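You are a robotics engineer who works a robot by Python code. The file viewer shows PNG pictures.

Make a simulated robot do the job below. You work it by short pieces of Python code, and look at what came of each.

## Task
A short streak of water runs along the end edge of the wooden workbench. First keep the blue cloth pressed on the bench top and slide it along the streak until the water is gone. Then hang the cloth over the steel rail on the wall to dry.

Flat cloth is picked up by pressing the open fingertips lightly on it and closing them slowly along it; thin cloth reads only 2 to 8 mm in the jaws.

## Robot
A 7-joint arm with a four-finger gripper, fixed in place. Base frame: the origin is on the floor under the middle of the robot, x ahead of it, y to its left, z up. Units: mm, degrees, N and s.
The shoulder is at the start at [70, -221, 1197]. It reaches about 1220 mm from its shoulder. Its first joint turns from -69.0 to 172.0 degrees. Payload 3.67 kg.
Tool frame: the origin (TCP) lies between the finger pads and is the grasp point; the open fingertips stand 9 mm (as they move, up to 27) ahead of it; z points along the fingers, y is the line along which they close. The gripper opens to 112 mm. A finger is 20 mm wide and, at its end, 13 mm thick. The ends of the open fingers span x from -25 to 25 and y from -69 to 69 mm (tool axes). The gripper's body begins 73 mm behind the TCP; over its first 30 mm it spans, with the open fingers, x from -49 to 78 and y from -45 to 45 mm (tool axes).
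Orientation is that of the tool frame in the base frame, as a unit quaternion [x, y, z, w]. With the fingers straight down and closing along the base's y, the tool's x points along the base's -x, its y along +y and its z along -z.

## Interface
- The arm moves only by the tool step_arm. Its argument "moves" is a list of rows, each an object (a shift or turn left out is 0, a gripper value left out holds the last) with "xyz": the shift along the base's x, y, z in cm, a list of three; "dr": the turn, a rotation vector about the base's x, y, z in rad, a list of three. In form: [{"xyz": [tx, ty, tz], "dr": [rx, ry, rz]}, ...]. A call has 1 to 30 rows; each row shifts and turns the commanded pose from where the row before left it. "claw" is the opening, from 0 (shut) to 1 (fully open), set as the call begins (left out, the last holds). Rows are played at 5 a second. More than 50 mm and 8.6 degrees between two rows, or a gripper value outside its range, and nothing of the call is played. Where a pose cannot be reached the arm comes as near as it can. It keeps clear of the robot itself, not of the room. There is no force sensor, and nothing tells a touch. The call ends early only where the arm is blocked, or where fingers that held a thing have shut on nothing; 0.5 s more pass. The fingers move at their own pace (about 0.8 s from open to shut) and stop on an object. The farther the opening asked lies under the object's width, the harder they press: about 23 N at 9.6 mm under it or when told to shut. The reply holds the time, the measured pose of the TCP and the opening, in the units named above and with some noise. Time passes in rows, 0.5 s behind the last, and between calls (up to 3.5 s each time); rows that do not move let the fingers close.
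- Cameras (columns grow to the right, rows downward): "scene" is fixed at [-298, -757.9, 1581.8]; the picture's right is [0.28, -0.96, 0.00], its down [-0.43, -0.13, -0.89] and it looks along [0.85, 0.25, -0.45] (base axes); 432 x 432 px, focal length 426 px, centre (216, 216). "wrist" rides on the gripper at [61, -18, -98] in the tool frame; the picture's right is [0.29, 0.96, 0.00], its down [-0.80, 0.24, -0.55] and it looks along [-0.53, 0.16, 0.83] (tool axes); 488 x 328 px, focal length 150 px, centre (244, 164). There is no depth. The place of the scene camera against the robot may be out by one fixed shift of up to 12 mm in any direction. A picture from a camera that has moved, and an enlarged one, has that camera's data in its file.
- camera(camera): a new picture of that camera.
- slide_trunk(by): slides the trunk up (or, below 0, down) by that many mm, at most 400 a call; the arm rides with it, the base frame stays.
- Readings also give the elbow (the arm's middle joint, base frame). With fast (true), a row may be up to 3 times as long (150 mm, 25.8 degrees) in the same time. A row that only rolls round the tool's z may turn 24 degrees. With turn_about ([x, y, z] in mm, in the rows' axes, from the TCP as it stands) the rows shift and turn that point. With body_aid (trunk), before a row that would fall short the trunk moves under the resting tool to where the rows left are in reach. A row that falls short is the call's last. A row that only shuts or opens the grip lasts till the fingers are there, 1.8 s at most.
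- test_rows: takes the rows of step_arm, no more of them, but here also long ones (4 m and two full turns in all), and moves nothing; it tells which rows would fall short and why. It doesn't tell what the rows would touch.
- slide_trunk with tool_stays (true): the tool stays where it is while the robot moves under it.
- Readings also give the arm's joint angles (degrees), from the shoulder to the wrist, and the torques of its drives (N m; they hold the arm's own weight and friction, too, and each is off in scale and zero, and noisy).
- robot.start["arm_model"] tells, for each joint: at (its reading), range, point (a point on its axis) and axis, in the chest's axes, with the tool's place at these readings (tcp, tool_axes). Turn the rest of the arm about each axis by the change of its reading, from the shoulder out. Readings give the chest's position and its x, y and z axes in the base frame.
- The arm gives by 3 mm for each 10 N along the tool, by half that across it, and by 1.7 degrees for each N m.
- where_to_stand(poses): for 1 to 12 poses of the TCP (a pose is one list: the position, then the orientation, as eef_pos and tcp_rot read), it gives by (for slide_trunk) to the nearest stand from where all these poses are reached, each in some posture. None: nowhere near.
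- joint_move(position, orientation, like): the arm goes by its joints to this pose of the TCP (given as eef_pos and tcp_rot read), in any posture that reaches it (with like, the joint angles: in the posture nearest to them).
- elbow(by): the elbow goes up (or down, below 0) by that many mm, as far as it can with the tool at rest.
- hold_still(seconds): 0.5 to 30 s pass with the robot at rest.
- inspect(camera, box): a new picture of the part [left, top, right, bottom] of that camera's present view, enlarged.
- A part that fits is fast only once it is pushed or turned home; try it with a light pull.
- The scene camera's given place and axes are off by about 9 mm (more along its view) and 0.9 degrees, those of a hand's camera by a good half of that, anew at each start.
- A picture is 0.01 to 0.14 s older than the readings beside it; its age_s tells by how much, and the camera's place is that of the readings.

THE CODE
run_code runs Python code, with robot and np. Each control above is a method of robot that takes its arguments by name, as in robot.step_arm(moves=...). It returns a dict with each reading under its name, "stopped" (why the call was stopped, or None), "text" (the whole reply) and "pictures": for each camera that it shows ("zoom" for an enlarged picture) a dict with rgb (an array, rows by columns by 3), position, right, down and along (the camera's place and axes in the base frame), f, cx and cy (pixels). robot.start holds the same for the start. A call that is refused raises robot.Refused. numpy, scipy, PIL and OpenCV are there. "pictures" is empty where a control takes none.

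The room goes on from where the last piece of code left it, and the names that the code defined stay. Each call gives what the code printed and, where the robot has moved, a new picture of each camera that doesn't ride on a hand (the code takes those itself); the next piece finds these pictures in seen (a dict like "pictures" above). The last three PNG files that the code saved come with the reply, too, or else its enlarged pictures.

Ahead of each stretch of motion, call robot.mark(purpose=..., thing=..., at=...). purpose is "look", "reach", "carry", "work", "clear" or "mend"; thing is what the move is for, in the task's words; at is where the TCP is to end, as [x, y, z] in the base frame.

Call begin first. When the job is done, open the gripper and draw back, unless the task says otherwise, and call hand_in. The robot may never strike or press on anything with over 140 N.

Request:
begin()

```text
The code runs in /workdir/runs/start0.
t: 0.0
eef_pos: [426.9, -597.3, 1453.9]
tcp_rot: [-0.001, 1.0, 0.001, 0.0]
gripper_width: 112.0
joint angles: [169.6, -7.7, -59.2, 99.0, 13.0, -82.3, -60.4]
joint torques: [18.5, -11.1, -4.65, -16.48, 0.01, 0.04, -0.03]
elbow: [181.8, -185.1, 1703.2]
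trunk travel left (down, up): [-645.0, 195.0]
chest position: [0.5, -1.9, 1196.7]
chest axes: [[1.0, 0.0004, -0.0001], [-0.0004, 1.0, 0.0004], [0.0001, -0.0004, 1.0]]
at 0 s; pictures: scene
```

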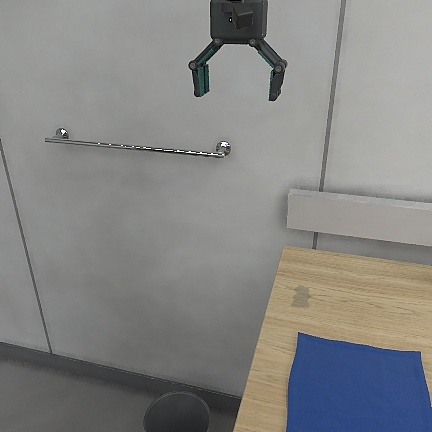

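```python
from PIL import Image
import json
print(robot.start.keys())
print(robot.start['text'])
print(robot.start['arm_model'])
def info(p):
    return {k:(np.round(v,4).tolist() if k!='rgb' else v.shape) for k,v in p.items() if not isinstance(v,str)}
def save(p,name,s=2):
    im=Image.fromarray(np.asarray(p['rgb']).astype(np.uint8)); im=im.resize((im.width*s,im.height*s),Image.LANCZOS); im.save(name)
s0=robot.camera(camera='scene')['pictures']['scene']
w0=robot.camera(camera='wrist')['pictures']['wrist']
print(info(s0)); print(info(w0))
save(s0,'s0.png'); save(w0,'w0.png')
```

```text
dict_keys(['stopped', 'text', 't', 'eef_pos', 'tcp_rot', 'gripper_width', 'joint angles', 'joint torques', 'elbow', 'trunk travel left (down, up)', 'chest position', 'chest axes', 'pictures', 'arm_model'])
t: 0.0
eef_pos: [426.9, -597.3, 1453.9]
tcp_rot: [-0.001, 1.0, 0.001, 0.0]
gripper_width: 112.0
joint angles: [169.6, -7.7, -59.2, 99.0, 13.0, -82.3, -60.4]
joint torques: [18.5, -11.1, -4.65, -16.48, 0.01, 0.04, -0.03]
elbow: [181.8, -185.1, 1703.2]
trunk travel left (down, up): [-645.0, 195.0]
chest position: [0.5, -1.9, 1196.7]
chest axes: [[1.0, 0.0004, -0.0001], [-0.0004, 1.0, 0.0004], [0.0001, -0.0004, 1.0]]
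{'at': [169.6, -7.69, -59.16, 98.99, 12.99, -82.34, -60.41], 'range': [[-66.0, 170.0], [-23.0, 147.0], [-147.0, 147.0], [2.0, 144.0], [-164.0, 164.0], [-115.0, 115.0], [-172.0, 172.0]], 'point': [[69.9, -135.7, 0.1], [69.9, -221.0, 0.2], [97.8, -200.1, 152.2], [182.1, -182.3, 507.8], [266.9, -314.6, 522.8], [427.0, -595.8, 479.8], [427.1, -595.9, 424.8]], 'axis': [[0.0, -1.0, 0.0004], [0.9836, -0.0001, -0.1805], [0.1789, 0.1342, 0.9747], [0.8321, 0.5079, -0.2227], [0.4905, -0.8614, -0.1317], [-0.869, -0.4948, -0.0002], [0.0009, -0.0012, -1.0]], 'slides': [False, False, False, False, False, False, False], 'tcp': [427.2, -596.1, 258.3], 'tool_axes': [[-1.0, -0.0012, -0.0009], [-0.0012, 1.0, -0.0012], [0.0009, -0.0012, -1.0]]}
{'position': [-298.0, -757.9, 1581.8], 'right': [0.2837, -0.9589, 0.0], 'down': [-0.4346, -0.1286, -0.8914], 'along': [0.8548, 0.2529, -0.4532], 'f': 425.9, 'cx': 216.0, 'cy': 216.0, 'age_s': 0.079, 'rgb': (432, 432, 3)}
{'position': [367.3, -615.7, 1552.2], 'right': [-0.2897, 0.9571, 0.0006], 'down': [0.7963, 0.2407, 0.555], 'along': [0.5311, 0.1613, -0.8319], 'f': 149.5, 'cx': 244.0, 'cy': 164.0, 'age_s': 0.047, 'rgb': (328, 488, 3)}
at 0 s; pictures: s0.png, w0.png
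```

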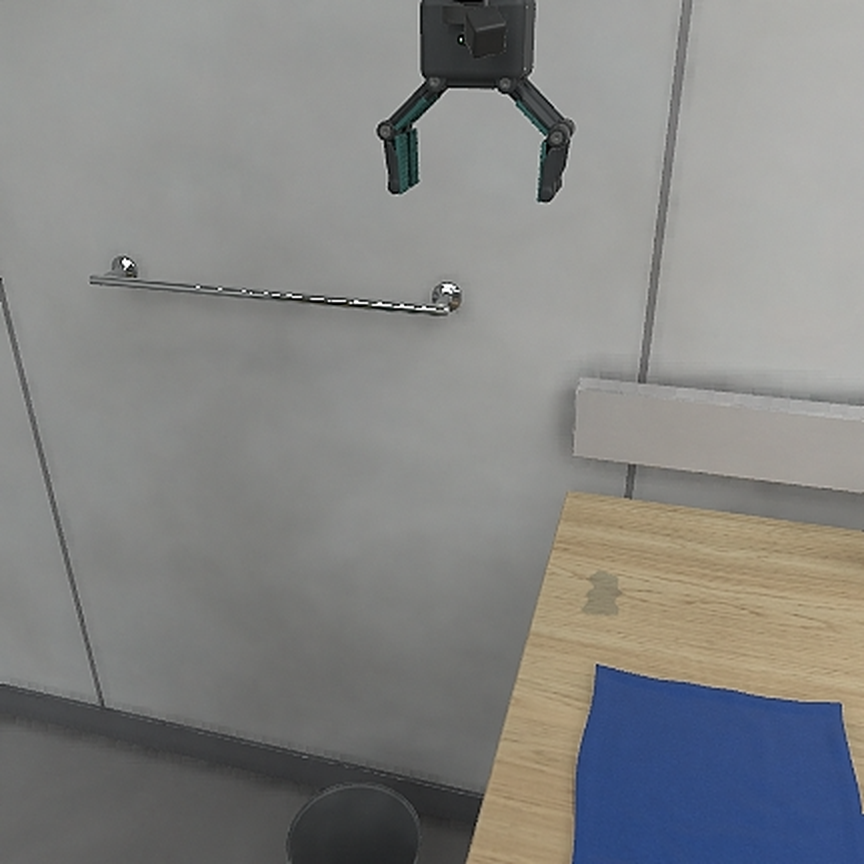

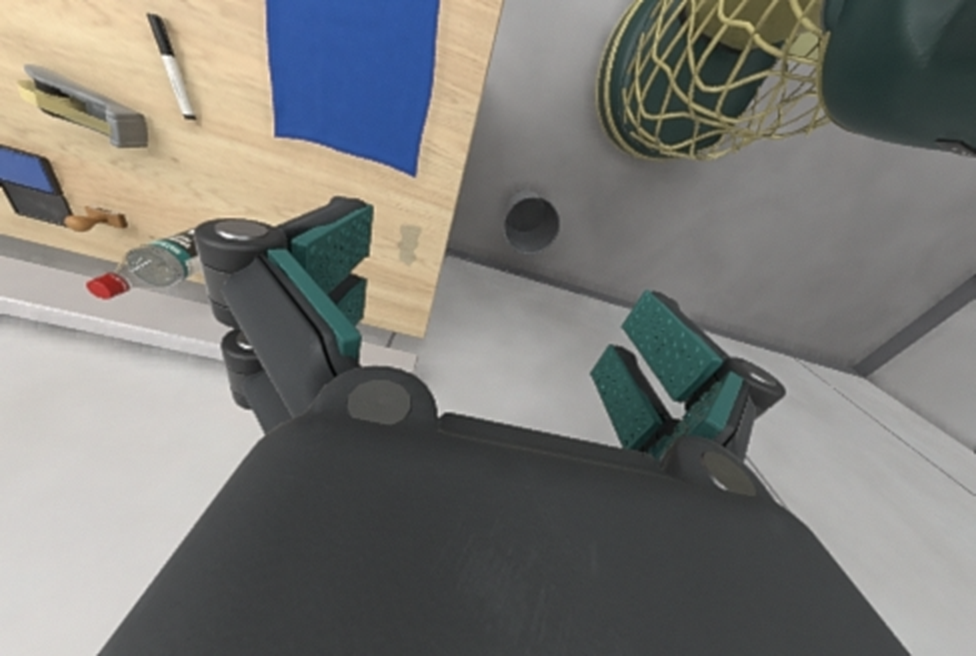

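```python
def zoom(cam,box,name=None,s=1):
    p=robot.inspect(camera=cam,box=box)['pictures']['zoom']
    if name: save(p,name,s)
    return p
zs1=zoom('scene',[260,230,370,340],'zs1.png')
zw1=zoom('wrist',[130,60,240,180],'zw1.png')
zs2=zoom('scene',[240,250,432,432],'zs2.png')
print(info(zs1));print(info(zw1));print(info(zs2))
```

```text
{'position': [-298.0, -757.9, 1581.8], 'right': [0.2837, -0.9589, 0.0], 'down': [-0.4346, -0.1286, -0.8914], 'along': [0.8548, 0.2529, -0.4532], 'f': 1672.6, 'cx': -172.8, 'cy': -55.0, 'age_s': 0.079, 'rgb': (432, 432, 3)}
{'position': [367.3, -615.7, 1552.2], 'right': [-0.2897, 0.9571, 0.0006], 'down': [0.7963, 0.2407, 0.555], 'along': [0.5311, 0.1613, -0.8319], 'f': 408.8, 'cx': 405.3, 'cy': 284.3, 'age_s': 0.047, 'rgb': (328, 488, 3)}
{'position': [-298.0, -757.9, 1581.8], 'right': [0.2837, -0.9589, 0.0], 'down': [-0.4346, -0.1286, -0.8914], 'along': [0.8548, 0.2529, -0.4532], 'f': 958.3, 'cx': -54.0, 'cy': -54.0, 'age_s': 0.079, 'rgb': (432, 432, 3)}
at 0 s; pictures: zs1.png, zw1.png, zs2.png
```

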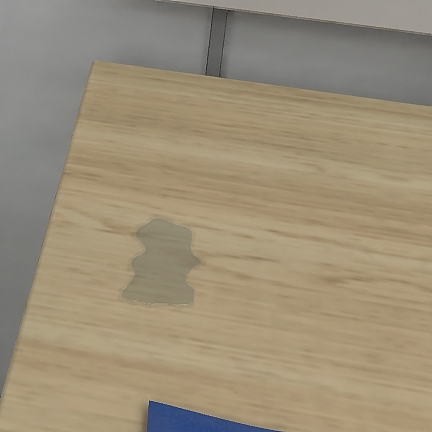

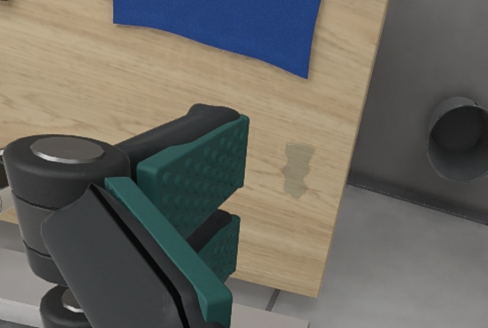

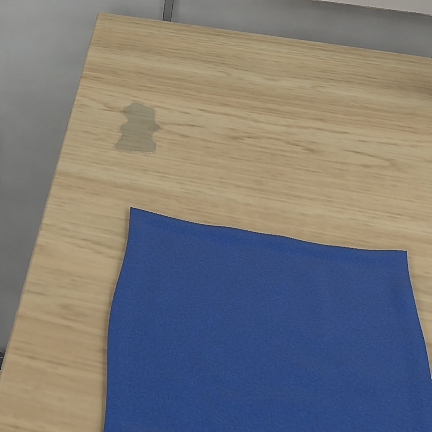

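```python
def ray(p,u,v):
    d=np.array(p['along'])+(u-p['cx'])/p['f']*np.array(p['right'])+(v-p['cy'])/p['f']*np.array(p['down'])
    return np.array(p['position'],float),d/np.linalg.norm(d)
def tri(*obs):
    A=np.zeros((3,3));b=np.zeros(3);R=[]
    for p,u,v in obs:
        o,d=ray(p,u,v);M=np.eye(3)-np.outer(d,d);A+=M;b+=M@o;R.append((o,M))
    x=np.linalg.solve(A,b)
    return x.round(1),[round(float(np.linalg.norm(M@(x-o))),1) for o,M in R]
def onz(p,u,v,z):
    o,d=ray(p,u,v);return (o+d*(z-o[2])/d[2]).round(1)
def onx(p,u,v,x):
    o,d=ray(p,u,v);return (o+d*(x-o[0])/d[0]).round(1)
def proj(p,X):
    d=np.array(X,float)-np.array(p['position']);z=d@np.array(p['along'])
    return np.array([p['cx']+p['f']*(d@np.array(p['right']))/z,p['cy']+p['f']*(d@np.array(p['down']))/z])
print('bench corner',tri((zs1,93,61),(zw1,318,297)))
print('cloth FL',tri((zs1,149,401),(zw1,307.5,78)))
print('cloth FR',tri((zs2,406.5,251),(zw1,113.5,23)))
print('water far',tri((zs1,160,219),(zw1,296,199)))
print('water nearL',tri((zs1,122,297),(zw1,314,147)))
print('water nearR',tri((zs1,193,303),(zw1,287,143)))
zr=zoom('scene',[35,110,95,170],'zr1.png',2)
zr2=zoom('scene',[185,120,245,180],'zr2.png',2)
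zg=zoom('scene',[175,0,295,120],'zg.png',2)
```

```text
bench corner (array([ 863.2, -640. ,  895.8]), [4.5, 4.5])
cloth FL (array([ 484.5, -726.3,  893.5]), [1.4, 1.4])
cloth FR (array([ 493.6, -988.6,  897.6]), [0.3, 0.3])
water far (array([ 675.9, -713.7,  888.6]), [3.5, 3.5])
water nearL (array([ 579.5, -699.4,  891.5]), [2.9, 2.9])
water nearR (array([ 586.1, -742.5,  891.3]), [1.5, 1.5])
at 0 s; pictures: zr1.png, zr2.png, zg.png
```

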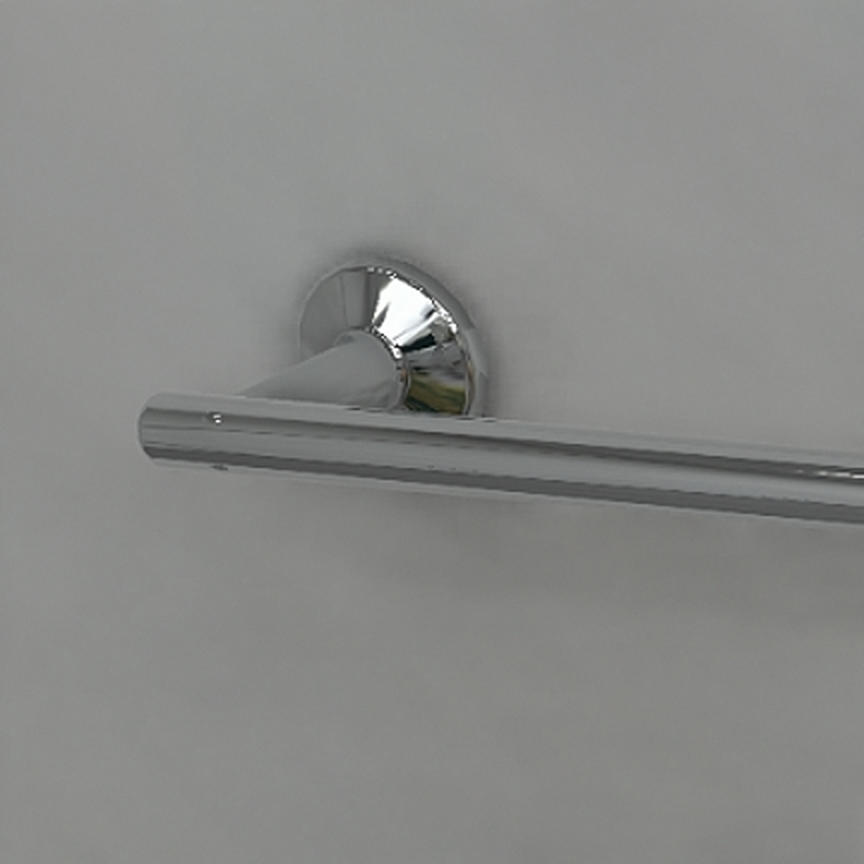

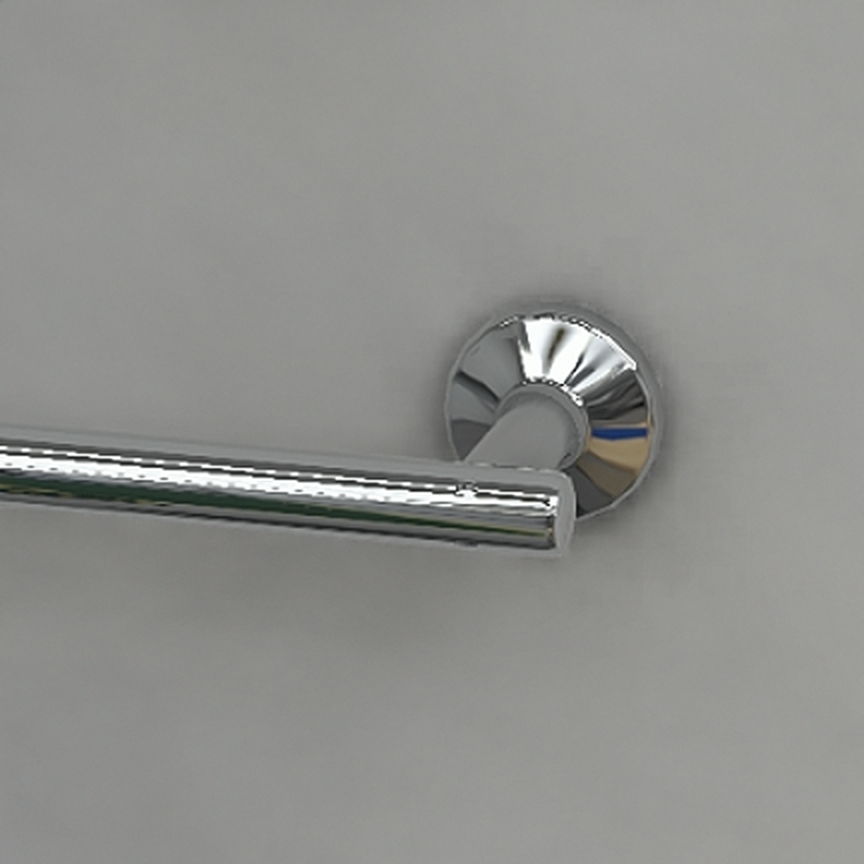

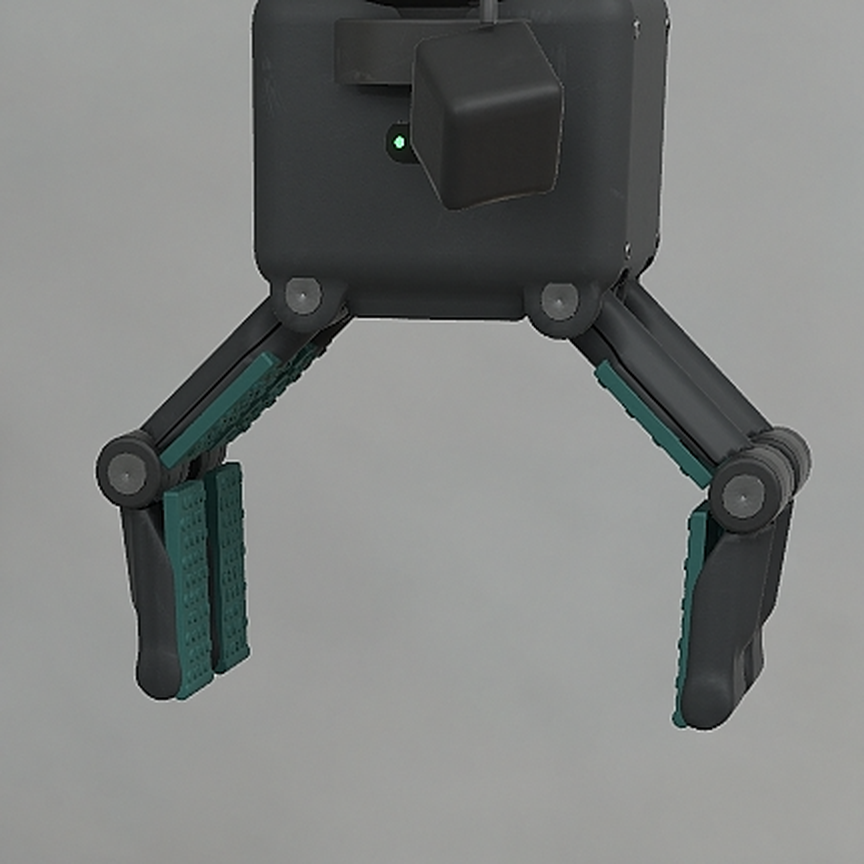

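```python
Z=893
for u,v in [(267/2,0),(438/2,0),(274/2,135/2),(416/2,177/2),(503/2,0),(425/2,337/2)]:
    print('w',u,v,onz(w0,u,v,Z))
for u,v in [(573/2,431),(468/2,431),(568/2,492/2),(431,532/2),(431,813/2)]:
    print('s',u,v,onz(s0,u,v,Z))
print('floor', onz(s0,0,713/2,0), onz(s0,290/2,790/2,0),onz(s0,470/2,833/2,0))
for X in [850,865,880,900]:
    print(X,'flange L',onx(zr,392/2,355/2,X),'flange R',onx(zr2,553/2,412/2,X))
    for dx in [50,60,70,80,90]:
        print('   ',dx,onx(zr,215/2,432/2,X-dx),onx(zr2,468/2,503/2,X-dx))
zw2=zoom('wrist',[120,0,270,100],'zw2.png',2)
zs3=zoom('scene',[0,300,260,432],'zs3.png',2)
zw3=zoom('wrist',[0,0,244,200],'zw3.png',2)
```

```text
w 133.5 0 [ 308.6 -986.3  893. ]
w 219.0 0 [ 232.8 -735.9  893. ]
w 137.0 67.5 [ 491.6 -991.7  893. ]
w 208.0 88.5 [ 485.1 -728.7  893. ]
w 251.5 0 [ 204.  -640.7  893. ]
w 212.5 168.5 [ 865.4 -642.5  893. ]
s 286.5 431 [ 222.4 -735.6  893. ]
s 234.0 431 [ 195.7 -645.4  893. ]
s 284.0 246.0 [ 862.7 -636.8  893. ]
s 431 266.0 [  871.3 -1062.    893. ]
s 431 406.5 [ 351.8 -991.3  893. ]
floor [903.4 717.1   0. ] [895.9 -72.5   0. ] [ 903.3 -486.8    0. ]
850 flange L [ 850.    99.2 1193. ] flange R [ 850.  -440.7 1195.9]
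    50 [ 800.   110.3 1188.8] [ 800.  -437.4 1192.7]
    60 [ 790.   102.4 1192.4] [ 790.  -440.4 1196.2]
    70 [ 780.    94.5 1195.9] [ 780.  -443.3 1199.8]
    80 [ 770.    86.6 1199.5] [ 770.  -446.2 1203.3]
    90 [ 760.    78.7 1203.1] [ 760.  -449.1 1206.8]
865 flange L [ 865.   110.4 1187.9] flange R [ 865.  -436.5 1190.8]
    50 [ 815.   122.2 1183.4] [ 815.  -433.1 1187.4]
    60 [ 805.   114.3 1187. ] [ 805.  -436.  1190.9]
    70 [ 795.   106.4 1190.6] [ 795.  -438.9 1194.4]
    80 [ 785.    98.5 1194.2] [ 785.  -441.8 1198. ]
    90 [ 775.    90.5 1197.7] [ 775.  -444.7 1201.5]
880 flange L [ 880.   121.6 1182.8] flange R [ 880.  -432.4 1185.8]
    50 [ 830.  134. 1178.] [ 830.  -428.7 1182. ]
    60 [ 820.   126.1 1181.6] [ 820.  -431.6 1185.6]
    70 [ 810.   118.2 1185.2] [ 810.  -434.5 1189.1]
    80 [ 800.   110.3 1188.8] [ 800.  -437.4 1192.7]
    90 [ 790.   102.4 1192.4] [ 790.  -440.4 1196.2]
900 flange L [ 900.   136.5 1176. ] flange R [ 900.  -426.8 1179. ]
    50 [ 850.   149.8 1170.9] [ 850.  -422.8 1175. ]
    60 [ 840.   141.9 1174.5] [ 840.  -425.8 1178.5]
    70 [ 830.  134. 1178.] [ 830.  -428.7 1182. ]
    80 [ 820.   126.1 1181.6] [ 820.  -431.6 1185.6]
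    90 [ 810.   118.2 1185.2] [ 810.  -434.5 1189.1]
at 0 s; pictures: zw2.png, zs3.png, zw3.png
```

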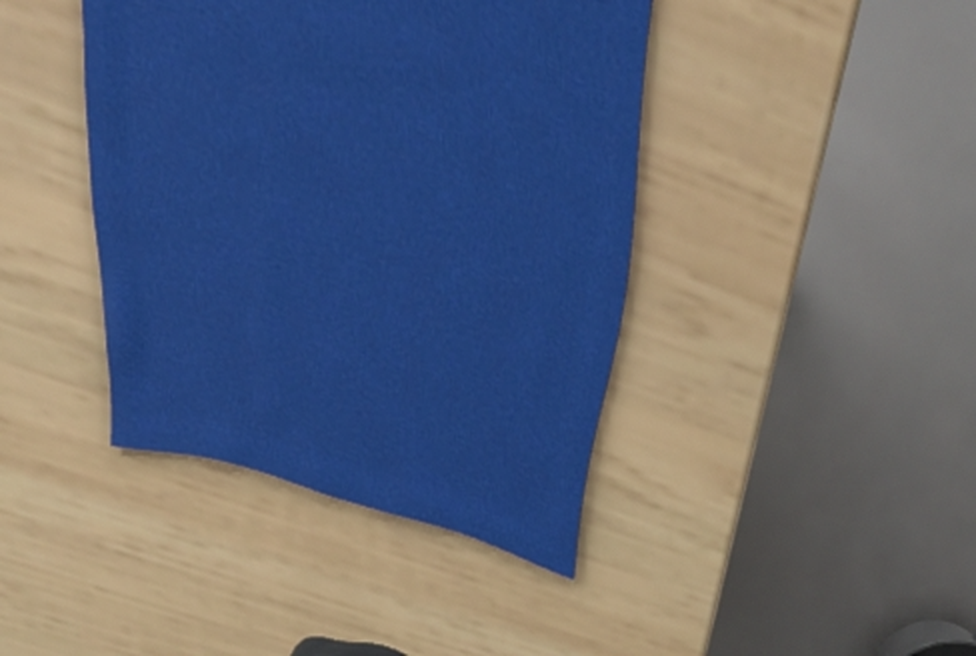

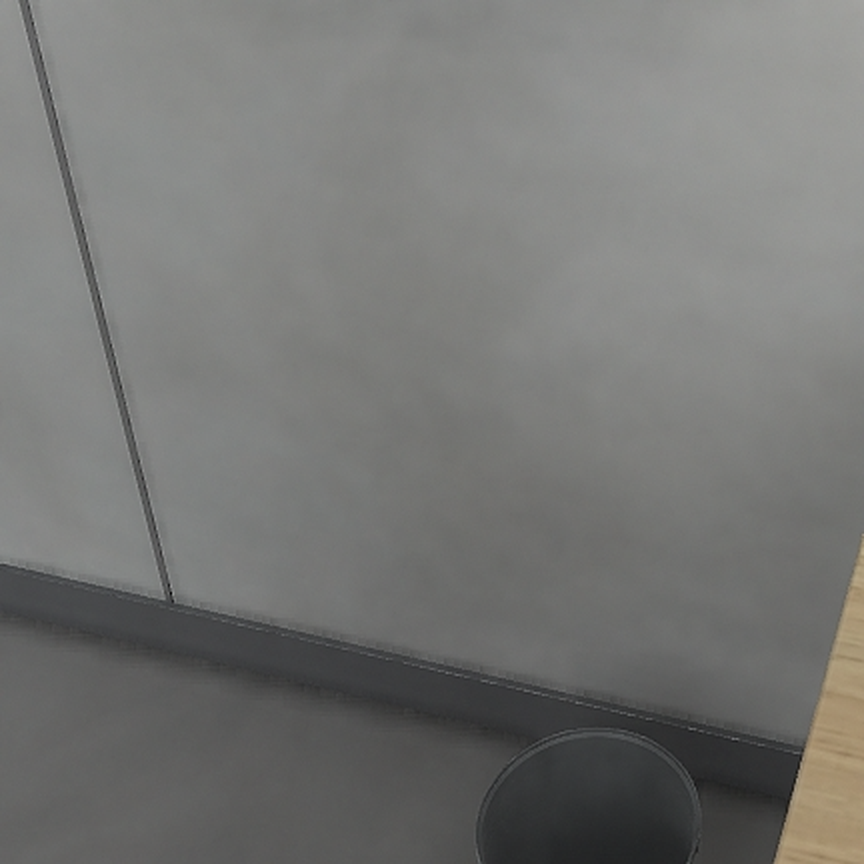

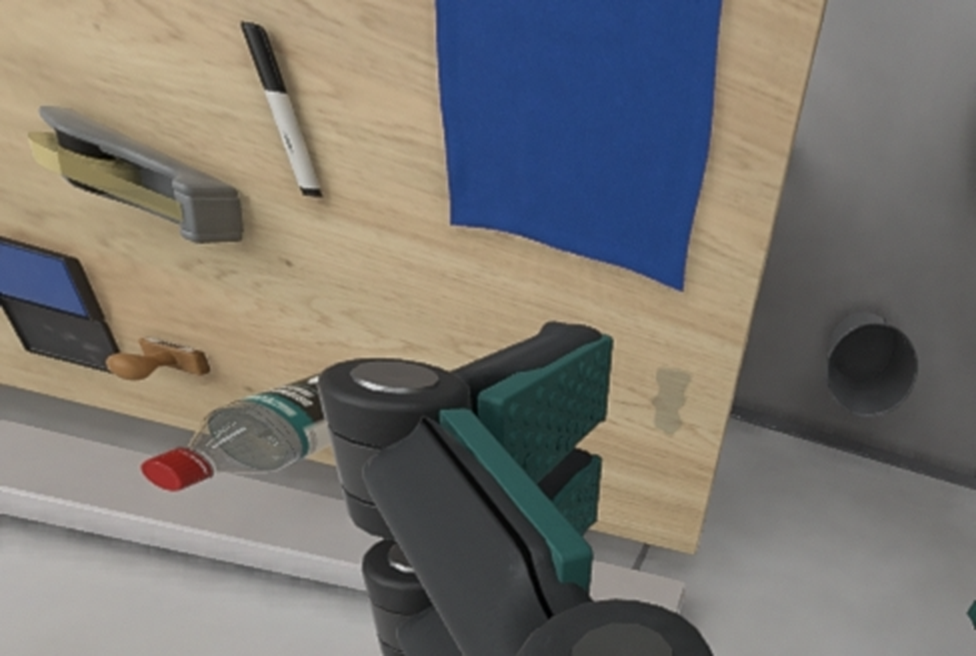

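```python
from scipy.spatial.transform import Rotation as Rot, Slerp
R0=Rot.from_quat([0,1,0,0])
def Rz(a): return Rot.from_euler('z',a,degrees=True)
def Ry(a): return Rot.from_euler('y',a,degrees=True)
def Rx(a): return Rot.from_euler('x',a,degrees=True)
cur_p=np.array(robot.start['eef_pos'],float); cur_R=Rot.from_quat(robot.start['tcp_rot'])
def rows_of(poses,p=None,R=None):
    p=cur_p if p is None else p; R=cur_R if R is None else R
    out=[]
    for q,S in poses:
        q=np.array(q,float)
        out.append({'xyz':((q-p)/10).tolist(),'dr':(S*R.inv()).as_rotvec().tolist()}); p,R=q,S
    return out
for sgn in (-90,90):
    Rg=Rz(sgn)*R0
    print(sgn,Rg.as_matrix().round(2))
    Rt=Ry(-45)*Rg
    poses=[([420,-858,1080],Rg),([420,-858,915],Rg),([530,-720,915],Rg),([730,-720,915],Rg),([650,-700,1350],Rg),([860,-200,1600],Rt),([860,-200,1350],Rt),([740,-200,1150],Rt)]
    print(robot.test_rows(moves=rows_of(poses))['text'])
```

```text
-90 [[-0.  1.  0.]
 [ 1.  0.  0.]
 [ 0.  0. -1.]]
would fall short: row 6 (row 6: the arm would meet the robot's body; short by 359.0 mm and 27.0 degrees; another posture of the arm reaches the last pose; with body_aid the robot looks for a place from which the rows are in reach)
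90 [[-0. -1.  0.]
 [-1.  0.  0.]
 [-0.  0. -1.]]
every row is in reach
at 0 s; pictures: scene
```

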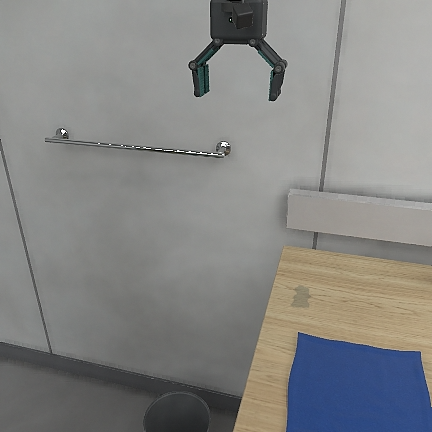

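```python
for sgn in (-90,90):
  for tilt in (0,30,45,60,80):
    for yy in (-250,-150):
        Rg=Rz(sgn)*R0
        Rt=Ry(-tilt)*Rg
        poses=[([420,-858,1080],Rg),([420,-858,915],Rg),([530,-720,915],Rg),([730,-720,915],Rg),([650,-700,1350],Ry(-tilt*.7)*Rg),([720,-400,1560],Rt),([860,yy,1600],Rt),([860,yy,1350],Rt),([720,yy,1250],Rt),([740,yy,1080],Rt)]
        print(sgn,tilt,yy,robot.test_rows(moves=rows_of(poses))['text'])
```

```text
-90 0 -250 would fall short: row 7 (row 7: joint 6 at its end (1 is at the shoulder); short by 27.0 mm and 0.0 degrees; another posture of the arm reaches the last pose; with body_aid the robot looks for a place from which the rows are in reach)
-90 0 -150 would fall short: row 7 (row 7: joint 6 at its end (1 is at the shoulder); short by 36.0 mm and 0.0 degrees; another posture of the arm reaches the last pose; with body_aid the robot looks for a place from which the rows are in reach)
-90 30 -250 every row is in reach
-90 30 -150 every row is in reach
-90 45 -250 would fall short: row 6 (row 6: the arm would meet the robot's body; short by 7.0 mm and 0.0 degrees; another posture of the arm reaches the last pose; with body_aid the robot looks for a place from which the rows are in reach)
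-90 45 -150 would fall short: row 6, 7, 8, 9, 10 (row 6: the arm would meet the robot's body; short by 7.0 mm and 0.0 degrees; another posture of the arm reaches the last pose; with body_aid the robot looks for a place from which the rows are in reach)
-90 60 -250 would fall short: row 6, 7, 8, 9, 10 (row 6: the arm would meet the robot's body; short by 56.0 mm and 2.0 degrees; another posture of the arm reaches the last pose; with body_aid the robot looks for a place from which the rows are in reach)
-90 60 -150 would fall short: row 6, 7, 8, 9, 10 (row 6: the arm would meet the robot's body; short by 56.0 mm and 2.0 degrees; another posture of the arm reaches the last pose; with body_aid the robot looks for a place from which the rows are in reach)
-90 80 -250 would fall short: row 6, 7, 8, 9, 10 (row 6: the arm would meet the robot's body; short by 72.0 mm and 5.0 degrees; another posture of the arm reaches the last pose; with body_aid the robot looks for a place from which the rows are in reach)
-90 80 -150 would fall short: row 6, 7, 8, 9, 10 (row 6: the arm would meet the robot's body; short by 72.0 mm and 5.0 degrees; another posture of the arm reaches the last pose; with body_aid the robot looks for a place from which the rows are in reach)
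90 0 -250 would fall short: row 7 (row 7: joint 6 at its end (1 is at the shoulder); short by 27.0 mm and 0.0 degrees; another posture of the arm reaches the last pose; with body_aid the robot looks for a place from which the rows are in reach)
90 0 -150 would fall short: row 7 (row 7: joint 6 at its end (1 is at the shoulder); short by 32.0 mm and 0.0 degrees; another posture of the arm reaches the last pose; with body_aid the robot looks for a place from which the rows are in reach)
90 30 -250 every row is in reach
90 30 -150 every row is in reach
90 45 -250 would fall short: row 6 (row 6: the arm would meet the robot's body; short by 4.0 mm and 0.0 degrees; another posture of the arm reaches the last pose; with body_aid the robot looks for a place from which the rows are in reach)
90 45 -150 would fall short: row 6, 7, 8, 9, 10 (row 6: the arm would meet the robot's body; short by 4.0 mm and 0.0 degrees; another posture of the arm reaches the last pose; with body_aid the robot looks for a place from which the rows are in reach)
90 60 -250 would fall short: row 6, 7, 8, 9, 10 (row 6: the arm would meet the robot's body; short by 56.0 mm and 2.0 degrees; another posture of the arm reaches the last pose; with body_aid the robot looks for a place from which the rows are in reach)
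90 60 -150 would fall short: row 6, 7, 8, 9, 10 (row 6: the arm would meet the robot's body; short by 56.0 mm and 2.0 degrees; another posture of the arm reaches the last pose; with body_aid the robot looks for a place from which the rows are in reach)
90 80 -250 would fall short: row 5, 6, 7, 8, 9, 10 (row 5: joint 1, 7 at its end (1 is at the shoulder); short by 80.0 mm and 10.0 degrees; another posture of the arm reaches the last pose; with body_aid the robot looks for a place from which the rows are in reach)
90 80 -150 would fall short: row 5, 6, 7, 8, 9, 10 (row 5: joint 1, 7 at its end (1 is at the shoulder); short by 80.0 mm and 10.0 degrees; another posture of the arm reaches the last pose; with body_aid the robot looks for a place from which the rows are in reach)
at 0 s; pictures: scene
```

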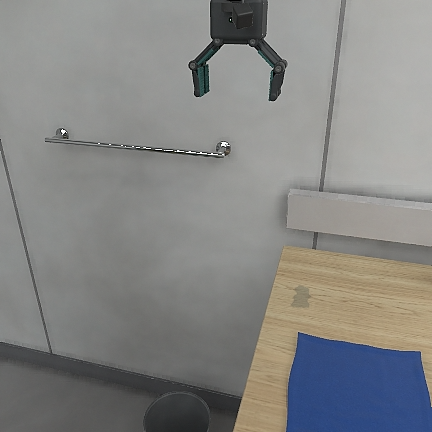

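```python
from scipy.interpolate import CubicSpline, PchipInterpolator
LOG=[]
def show(r):
    print({k:r[k] for k in ['t','stopped','eef_pos','tcp_rot','gripper_width','joint angles','joint torques','elbow','chest position']})
def path(wps,step=38,ang=6.5,nmin=2,p0=None,S0=None):
    p0=cur_p if p0 is None else p0; S0=cur_R if S0 is None else S0
    P=np.array([p0]+[w[0] for w in wps],float); Rs=[S0]+[w[1] for w in wps]
    cost=[max(np.linalg.norm(P[i+1]-P[i])/step,np.degrees((Rs[i+1]*Rs[i].inv()).magnitude())/ang,1e-3) for i in range(len(wps))]
    T=np.r_[0,np.cumsum(cost)]
    sp=PchipInterpolator(T,P); sl=Slerp(T,Rot.concatenate(Rs))
    n=max(nmin,int(np.ceil(T[-1]))+2)
    w=np.array([min(1,(i+1)/3,(n-i)/3) for i in range(n)]); s=np.clip(np.cumsum(w)/w.sum()*T[-1],0,T[-1])
    return [(sp(t),sl(t)) for t in s]
def play(poses,claw=None,quiet=False,**kw):
    global cur_p,cur_R
    a=dict(moves=rows_of(poses),**kw)
    if claw is not None: a['claw']=claw
    r=robot.step_arm(**a)
    if r['stopped'] is None:
        cur_p,cur_R=np.array(poses[-1][0],float),poses[-1][1]
    else:
        cur_p,cur_R=np.array(r['eef_pos'],float),Rot.from_quat(r['tcp_rot']); print(r['text'])
    LOG.append((cur_p.copy(),r))
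    if not quiet: print('cmd',cur_p.round(1)); show(r)
    return r
Rg=Rz(-90)*R0
ps=path([([420,-855,1090],Rg)])
print(len(ps),robot.test_rows(moves=rows_of(ps))['text'])
robot.mark(purpose='reach',thing='blue cloth',at=[425,-858,915])
r=play(ps,claw=0.65)
print(r['text'], r['pictures'].keys())
w1=robot.camera(camera='wrist')['pictures']['wrist']; save(w1,'w1.png'); print(info(w1))
```

```text
16 every row is in reach
cmd [ 420. -855. 1090.]
{'t': 4.3, 'stopped': None, 'eef_pos': [420.9, -854.0, 1090.5], 'tcp_rot': [0.707, 0.707, -0.002, -0.003], 'gripper_width': 72.5, 'joint angles': [129.9, 17.5, -74.7, 94.5, 49.5, -64.1, -7.0], 'joint torques': [32.71, -21.15, -14.12, -10.5, -0.02, 0.01, -0.05], 'elbow': [447.3, -413.1, 1501.5], 'chest position': [0.6, -2.2, 1196.5]}
t: 4.3
eef_pos: [420.9, -854.0, 1090.5]
tcp_rot: [0.707, 0.707, -0.002, -0.003]
gripper_width: 72.5
joint angles: [129.9, 17.5, -74.7, 94.5, 49.5, -64.1, -7.0]
joint torques: [32.71, -21.15, -14.12, -10.5, -0.02, 0.01, -0.05]
elbow: [447.3, -413.1, 1501.5]
joints allow a turn about the tool's z of: [190.0, -210.0]
trunk travel left (down, up): [-645.0, 195.0]
chest position: [0.6, -2.2, 1196.5]
chest axes: [[1.0, 0.0, -0.0002], [0.0, 1.0, 0.0007], [0.0002, -0.0007, 1.0]] dict_keys([])
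{'position': [402.0, -793.4, 1188.9], 'right': [0.9575, 0.2886, -0.0069], 'down': [0.2441, -0.7965, 0.5532], 'along': [0.1541, -0.5314, -0.833], 'f': 149.5, 'cx': 244.0, 'cy': 164.0, 'age_s': 0.045, 'rgb': (328, 488, 3)}
at 4 s; pictures: scene, w1.png
```

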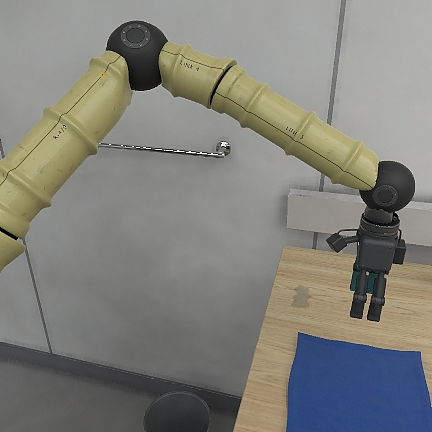

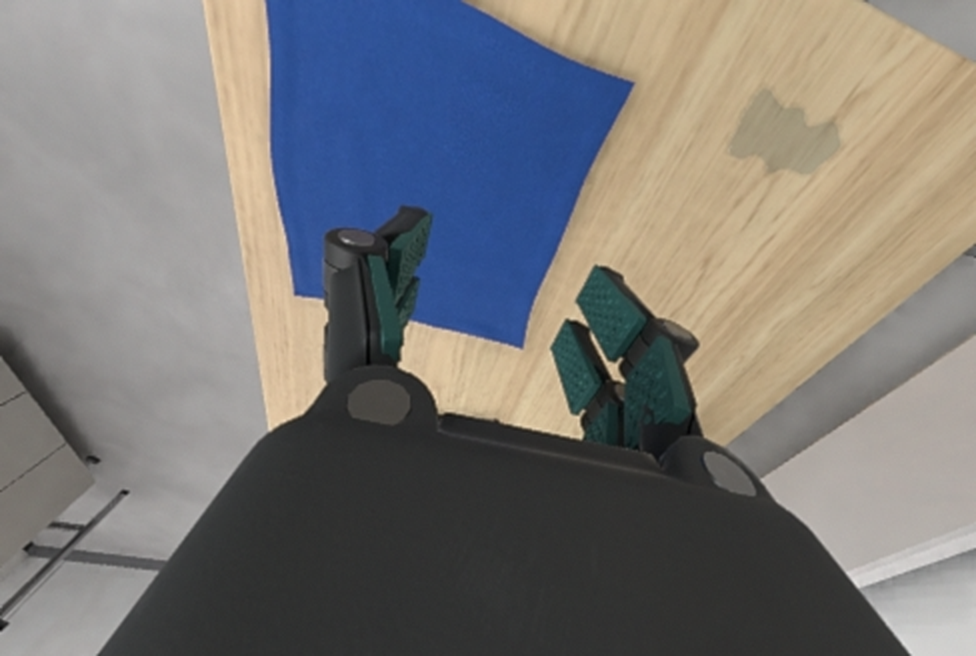

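```python
za=zoom('wrist',[300,15,435,105],'za.png',2)
zb=zoom('wrist',[135,110,285,210],'zb.png',2)
print('FL',tri((w1,317,41.5),(zw1,307.5,78)),tri((w1,317,41.5),(zs1,149,401)),tri((w1,317,41.5),(zw1,307.5,78),(zs1,149,401)))
print('FR',tri((w1,261.7,174),(zw1,113.5,23)),tri((w1,261.7,174),(zs2,406.5,251)),tri((w1,261.7,174),(zw1,113.5,23),(zs2,406.5,251)))
for n,(u,v) in dict(FL=(317,41.5),FR=(261.7,174),NR=(147,147.5),N=(133.5,0),Nm=(135.5,80),Fm=(284,112),L=(231,0),B1=(102,0),B2=(134,215),E1=(433,0),E2=(488,32)).items(): print(n,onz(w1,u,v,Z))
```

```text
FL (array([ 491.9, -730.8,  892.2]), [7.2, 7.2]) (array([ 506. , -726.5,  872.9]), [2.7, 2.7]) (array([ 493. , -728.6,  886.6]), [8.3, 6.8, 4.2])
FR (array([ 480.8, -948.2,  966.3]), [1.1, 1.1]) (array([ 506.2, -995. ,  890.5]), [4.0, 4.0]) (array([ 498.6, -990.8,  896.8]), [7.4, 5.0, 2.7])
FL [ 498.7 -733.2  893. ]
FR [ 507.4 -997.8  893. ]
NR [  237.6 -1003.2   893. ]
N [ 232.6 -766.8  893. ]
Nm [ 225.8 -869.6  893. ]
Fm [ 495.7 -844.4  893. ]
L [ 361.5 -728.2  893. ]
B1 [ 190.8 -779.3  893. ]
B2 [  185.8 -1263.5   893. ]
E1 [ 626.  -648.9  893. ]
E2 [ 735.3 -650.7  893. ]
at 4 s; pictures: za.png, zb.png
```

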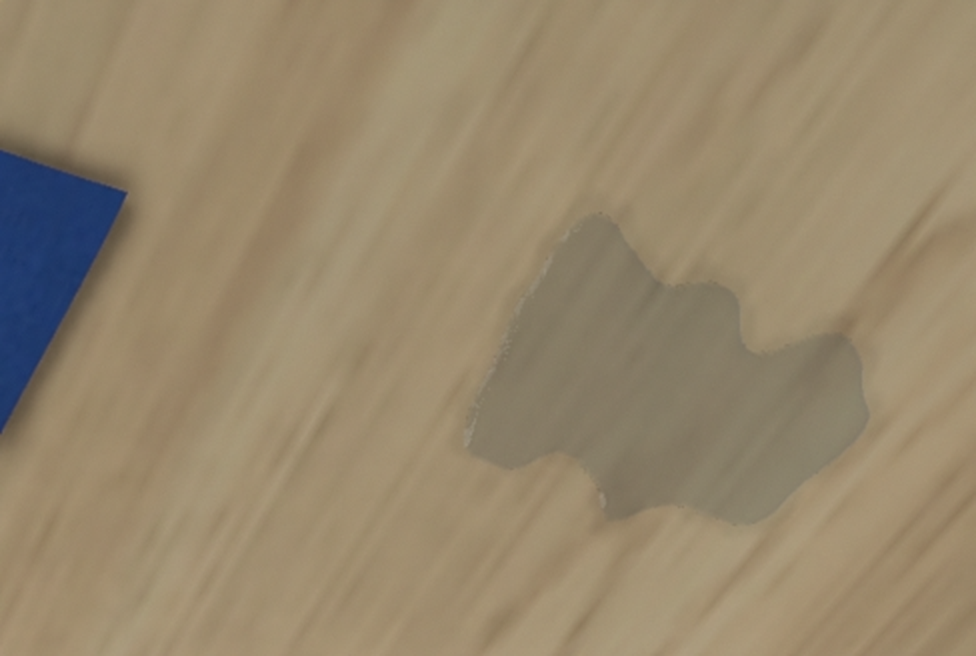

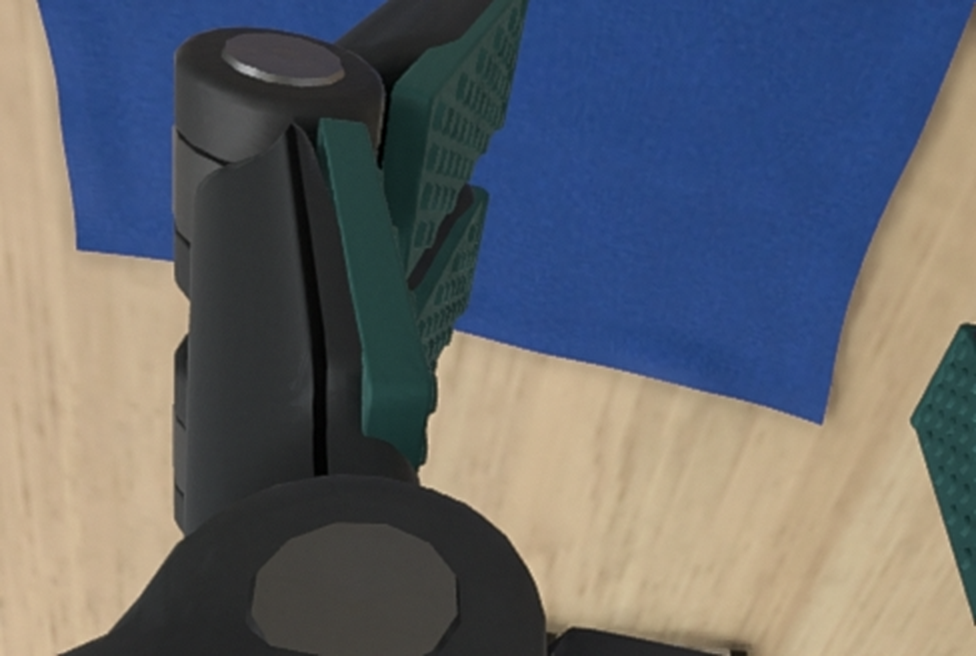

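```python
import time
from scipy.optimize import least_squares
def corr(p,e):
    M=np.array([p['right'],p['down'],p['along']],float).T
    M2=M@Rot.from_rotvec(np.radians(e[3:6])).as_matrix()
    q=dict(p); q['position']=np.array(p['position'],float)+M@e[:3]; q['right'],q['down'],q['along']=M2.T
    return q
OBS={'FL':[('s',zs1,149,401),('w',zw1,307.5,78),('w',za,63.5,96)],
 'FR':[('s',zs2,406.5,251),('w',zw1,113.5,23),('w',zb,411.5,212)],
 'BC':[('s',zs1,93,61),('w',zw1,318,297)],
 'W1':[('s',zs1,121.5,297),('w',zw1,314,147),('w',za,299,106.5)],
 'W2':[('s',zs1,201,261),('w',zw1,281,170),('w',za,306,260)],
 'W3':[('s',zs1,159,218.5),('w',zw1,296,199),('w',za,434.5,206.5)]}
DZ={'FL':(4,2),'FR':(4,2),'BC':(0,.5),'W1':(.5,.5),'W2':(.5,.5),'W3':(.5,.5)}
p_s=np.array(robot.start['eef_pos']);R_s=Rot.from_quat(robot.start['tcp_rot'])
KNOWN=[('s',zg,183/2,699/2,p_s+R_s.apply([25,56,9]),3),('s',zg,676/2,724/2,p_s+R_s.apply([25,-56,9]),3)]
def BA():
    global ES,EW,PT,ZB
    names=list(OBS)
    x0=np.r_[np.zeros(12),893,np.concatenate([tri(*[o[1:] for o in OBS[n]])[0] for n in names])]
    def res(x):
        E={'s':x[:6],'w':x[6:12]};r=list(x[:6]/[7,7,9,.55,.55,.55])+list(x[6:12]/[2.7,2.7,3.7,.32,.32,.32])
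        for i,n in enumerate(names):
            X=x[13+3*i:16+3*i]
            for c,p,u,v in OBS[n]:
                d=np.linalg.norm(X-np.array(p['position'])); sg=np.hypot(1,p['f']*np.hypot(0.7/d,0.002) if c=='w' else 0)
                r+=list((proj(corr(p,E[c]),X)-[u,v])/sg)
            if n in DZ: r.append((X[2]-x[12]-DZ[n][0])/DZ[n][1])
        for c,p,u,v,X,sg in KNOWN: r+=list((proj(corr(p,E[c]),X)-[u,v])/sg)
        return np.array(r)
    s=least_squares(res,x0);sd=np.sqrt(np.diag(np.linalg.inv(s.jac.T@s.jac)))
    ES,EW,ZB=s.x[:6],s.x[6:12],s.x[12];PT={n:s.x[13+3*i:16+3*i] for i,n in enumerate(names)}
    print('cost',round(2*s.cost,1),'ES',ES.round(2),'EW',EW.round(2),'Z',ZB.round(1),'+-',sd[12].round(1))
    for i,n in enumerate(names): print(n,PT[n].round(1),sd[13+3*i:16+3*i].round(1))
BA()
for n,(u,v) in dict(FL=(317,41.5),FR=(261.7,174),NR=(147,147.5),N=(133.5,0),Nm=(135.5,80),Fm=(284,112),Fm2=(277,128),L=(231,0),E1=(433,0),E2=(488,32)).items(): print(n,onz(corr(w1,EW),u,v,ZB+3))
for u,v in [(598,213),(466,440),(512,469),(612,520),(748,525),(869,413),(843,333),(725,283)]: print('water',onz(corr(za,EW),u/2,v/2,ZB))
```

```text
cost 36.3 ES [  7.45 -12.12   2.95  -0.13   0.48   0.55] EW [-3.64  1.85 -3.55 -0.32 -0.34 -0.38] Z 895.8 +- 4.7
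FL [ 492.1 -736.2  899.8] [2.1 1.4 4.6]
FR [  502.  -1001.1   899.8] [2.5 2.9 4.9]
BC [ 878.4 -650.8  895.9] [4.8 2.7 4.8]
W1 [ 589.5 -709.3  896.1] [2.7 1.6 4.7]
W2 [ 639.4 -755.5  896.3] [3.1 1.8 4.8]
W3 [ 679.  -722.2  896.5] [3.4 1.9 4.7]
FL [ 492.1 -736.6  898.8]
FR [ 502.  -999.9  898.8]
NR [  232.  -1007.2   898.8]
N [ 227.5 -770.2  898.8]
Nm [ 220.5 -873.   898.8]
Fm [ 489.6 -846.8  898.8]
Fm2 [ 489.8 -880.   898.8]
L [ 356.1 -731.7  898.8]
E1 [ 616.8 -653.5  898.8]
E2 [ 723.7 -655.3  898.8]
water [ 591.  -709.7  895.8]
water [ 594.2 -752.2  895.8]
water [ 608.8 -754.   895.8]
water [ 639.7 -755.9  895.8]
water [ 671.7 -747.2  895.8]
water [ 678.3 -721.   895.8]
water [ 659.  -711.   895.8]
water [ 626.6 -711.4  895.8]
at 4 s; pictures: none, as the robot has not moved
```

```python
from scipy.optimize import minimize
import scipy.sparse as sps, cv2
def hang(mode,lb,shear,N=15,L=.27):
    h=L/(N-1); g=np.stack(np.meshgrid(np.arange(N),np.arange(N),indexing='ij'),-1).reshape(-1,2)*h
    idx=lambda i,j:i*N+j
    E=[];K=[]
    for i in range(N):
        for j in range(N):
            if i+1<N:E.append((idx(i,j),idx(i+1,j)));K.append(1)
            if j+1<N:E.append((idx(i,j),idx(i,j+1)));K.append(1)
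            if i+1<N and j+1<N:
                E.append((idx(i,j),idx(i+1,j+1)) if (i+j)%2 else (idx(i+1,j),idx(i,j+1)));K.append(shear)
    E=np.array(E);K=np.array(K)*600/h;l0=np.linalg.norm(g[E[:,0]]-g[E[:,1]],axis=1)
    D=sps.csr_matrix((np.r_[np.ones(len(E)),-np.ones(len(E))],(np.r_[np.arange(len(E)),np.arange(len(E))],np.r_[E[:,0],E[:,1]])))
    d2=sps.diags([1,-2,1],[0,1,2],shape=(N-2,N));B=sps.vstack([sps.kron(d2,sps.eye(N)),sps.kron(sps.eye(N),d2)]);Q=(B.T@B).tocsr()*lb**3/h**4
    if mode=='edge': a=g[:,0]-(L-3*h); b=g[:,1]-L/2
    else: c=g-(L-3*h); a=(c[:,0]+c[:,1])/2**.5; b=(c[:,1]-c[:,0])/2**.5
    X=np.c_[np.sign(a)*(.002+.3*np.maximum(abs(a)-.03,0)),b,-abs(a)]
    fix=(abs(a)<.03)&(abs(b)<.03)
    X+=np.random.RandomState(0).randn(*X.shape)*3e-4*(~fix)[:,None]
    def f(x):
        Y=x.reshape(-1,3);d=D@Y;l=np.linalg.norm(d,axis=1);q=Q@Y
        G=D.T@((K*(l-l0)/l)[:,None]*d)+q;G[:,2]+=1;G[fix]=0
        return .5*(K*(l-l0)**2).sum()+.5*(Y*q).sum()+Y[:,2].sum(),G.ravel()
    s=minimize(f,X.ravel(),jac=True,method='L-BFGS-B',options=dict(maxiter=6000,maxfun=8000,ftol=1e-13))
    return s.x.reshape(-1,3)*1000,E
img=np.full((1000,1200,3),255,np.uint8)
for r_,mode in enumerate(['edge','corner']):
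    for c_,(lb,sh) in enumerate([(.008,1),(.016,1),(.03,1),(.008,.01),(.016,.01),(.03,.01)]):
        Y,E=hang(mode,lb,sh);lo=Y[Y[:,2]<Y[:,2].min()+50]
        print(mode,lb,sh,'x',Y[:,0].min().round(),Y[:,0].max().round(),'y',np.ptp(Y[:,1]).round(),'zmin',Y[:,2].min().round(),'med',np.median(Y[:,2]).round(),'low x',lo[:,0].min().round(),lo[:,0].max().round())
        for e in E:
            cv2.line(img,*[(int(c_*200+100+Y[k,0]*.8),int(r_*500+10-Y[k,2]*.8)) for k in e],(0,0,160),1)
            cv2.line(img,*[(int(c_*200+100+Y[k,0]*.8),int(r_*500+380-Y[k,1]*.8)) for k in e],(160,0,0),1)
Image.fromarray(img).save('sim.png')
```

```text
edge 0.008 1 x -41.0 43.0 y 125.0 zmin -242.0 med -114.0 low x -28.0 38.0
edge 0.016 1 x -54.0 72.0 y 135.0 zmin -241.0 med -113.0 low x -54.0 55.0
edge 0.03 1 x -75.0 62.0 y 181.0 zmin -235.0 med -103.0 low x -67.0 50.0
edge 0.008 0.01 x -23.0 27.0 y 79.0 zmin -294.0 med -133.0 low x -23.0 10.0
edge 0.016 0.01 x -36.0 37.0 y 89.0 zmin -294.0 med -132.0 low x -36.0 25.0
edge 0.03 0.01 x -59.0 51.0 y 122.0 zmin -294.0 med -130.0 low x -38.0 27.0
corner 0.008 1 x -53.0 32.0 y 164.0 zmin -302.0 med -136.0 low x -29.0 32.0
corner 0.016 1 x -55.0 27.0 y 194.0 zmin -300.0 med -133.0 low x -16.0 25.0
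corner 0.03 1 x -59.0 45.0 y 268.0 zmin -298.0 med -127.0 low x 5.0 45.0
corner 0.008 0.01 x -20.0 41.0 y 109.0 zmin -366.0 med -154.0 low x -18.0 11.0
corner 0.016 0.01 x -24.0 42.0 y 139.0 zmin -368.0 med -154.0 low x -23.0 12.0
corner 0.03 0.01 x -48.0 64.0 y 167.0 zmin -368.0 med -152.0 low x -39.0 24.0
at 4 s; pictures: sim.png
```

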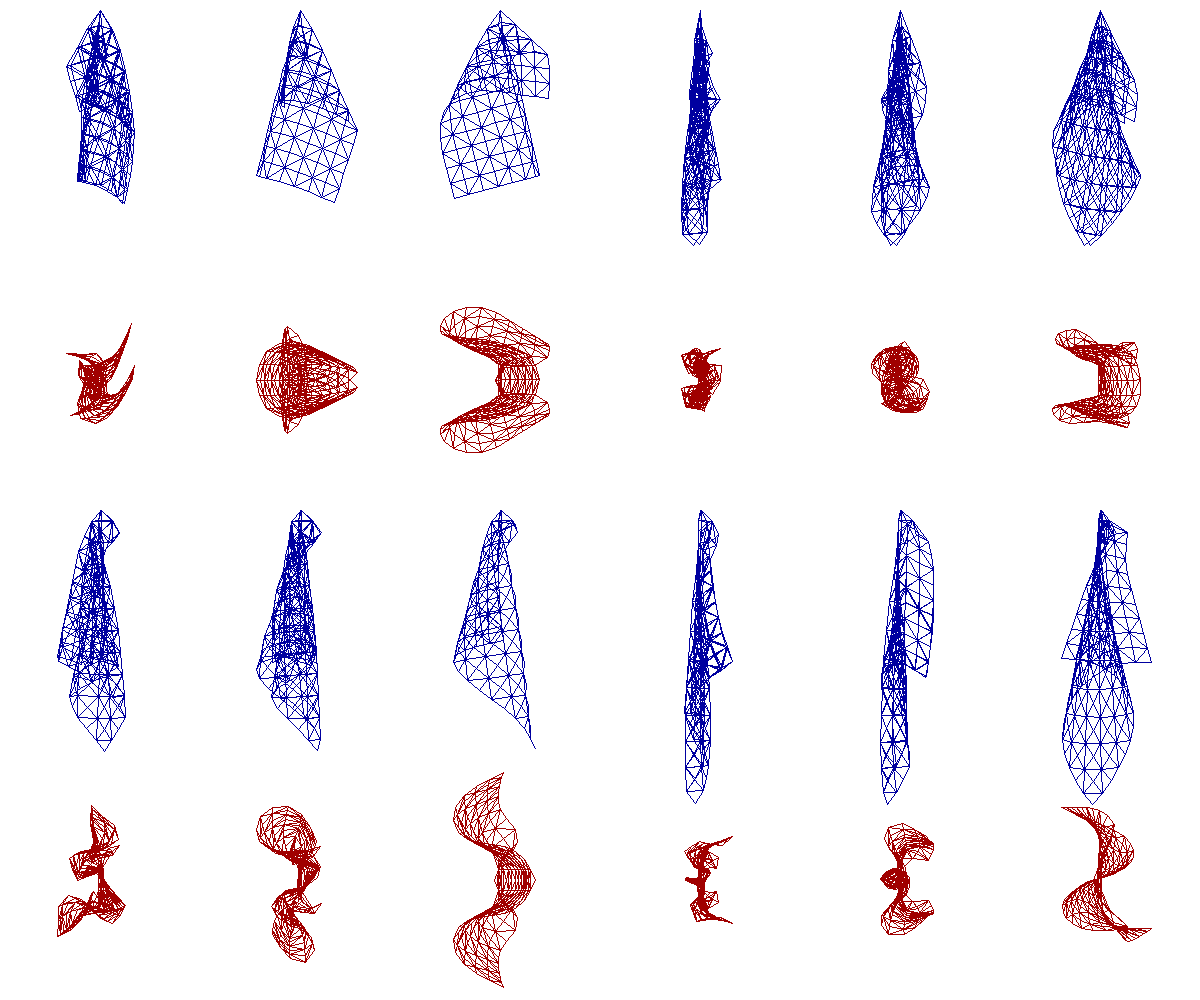

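```python
Rp=Rz(45)*Rg
robot.mark(purpose='reach',thing='blue cloth',at=[433,-793,918])
r=play(path([([433,-793,945],Rp)],step=30))
w2=robot.camera(camera='wrist')['pictures']['wrist']; save(w2,'w2.png')
c=proj(corr(w2,EW),PT['FL']);print(c,proj(corr(w2,EW),PT['FR']),proj(corr(w2,EW),PT['W1']))
zc=zoom('scene',[270,250,400,380],'zc.png',2)
```

```text
cmd [ 433. -793.  945.]
{'t': 6.5, 'stopped': None, 'eef_pos': [432.9, -792.1, 944.6], 'tcp_rot': [0.385, 0.923, -0.001, -0.001], 'gripper_width': 72.5, 'joint angles': [132.5, 21.9, -58.4, 103.7, 46.5, -42.8, -48.5], 'joint torques': [32.65, -22.37, -10.46, -9.18, 0.06, -0.03, -0.02], 'elbow': [431.4, -443.7, 1501.1], 'chest position': [0.8, -2.4, 1196.9]}
[314.69716588 157.76595922] [154.99738586 225.91068462] [349.24618276 200.21149623]
at 7 s; pictures: scene, w2.png, zc.png
```

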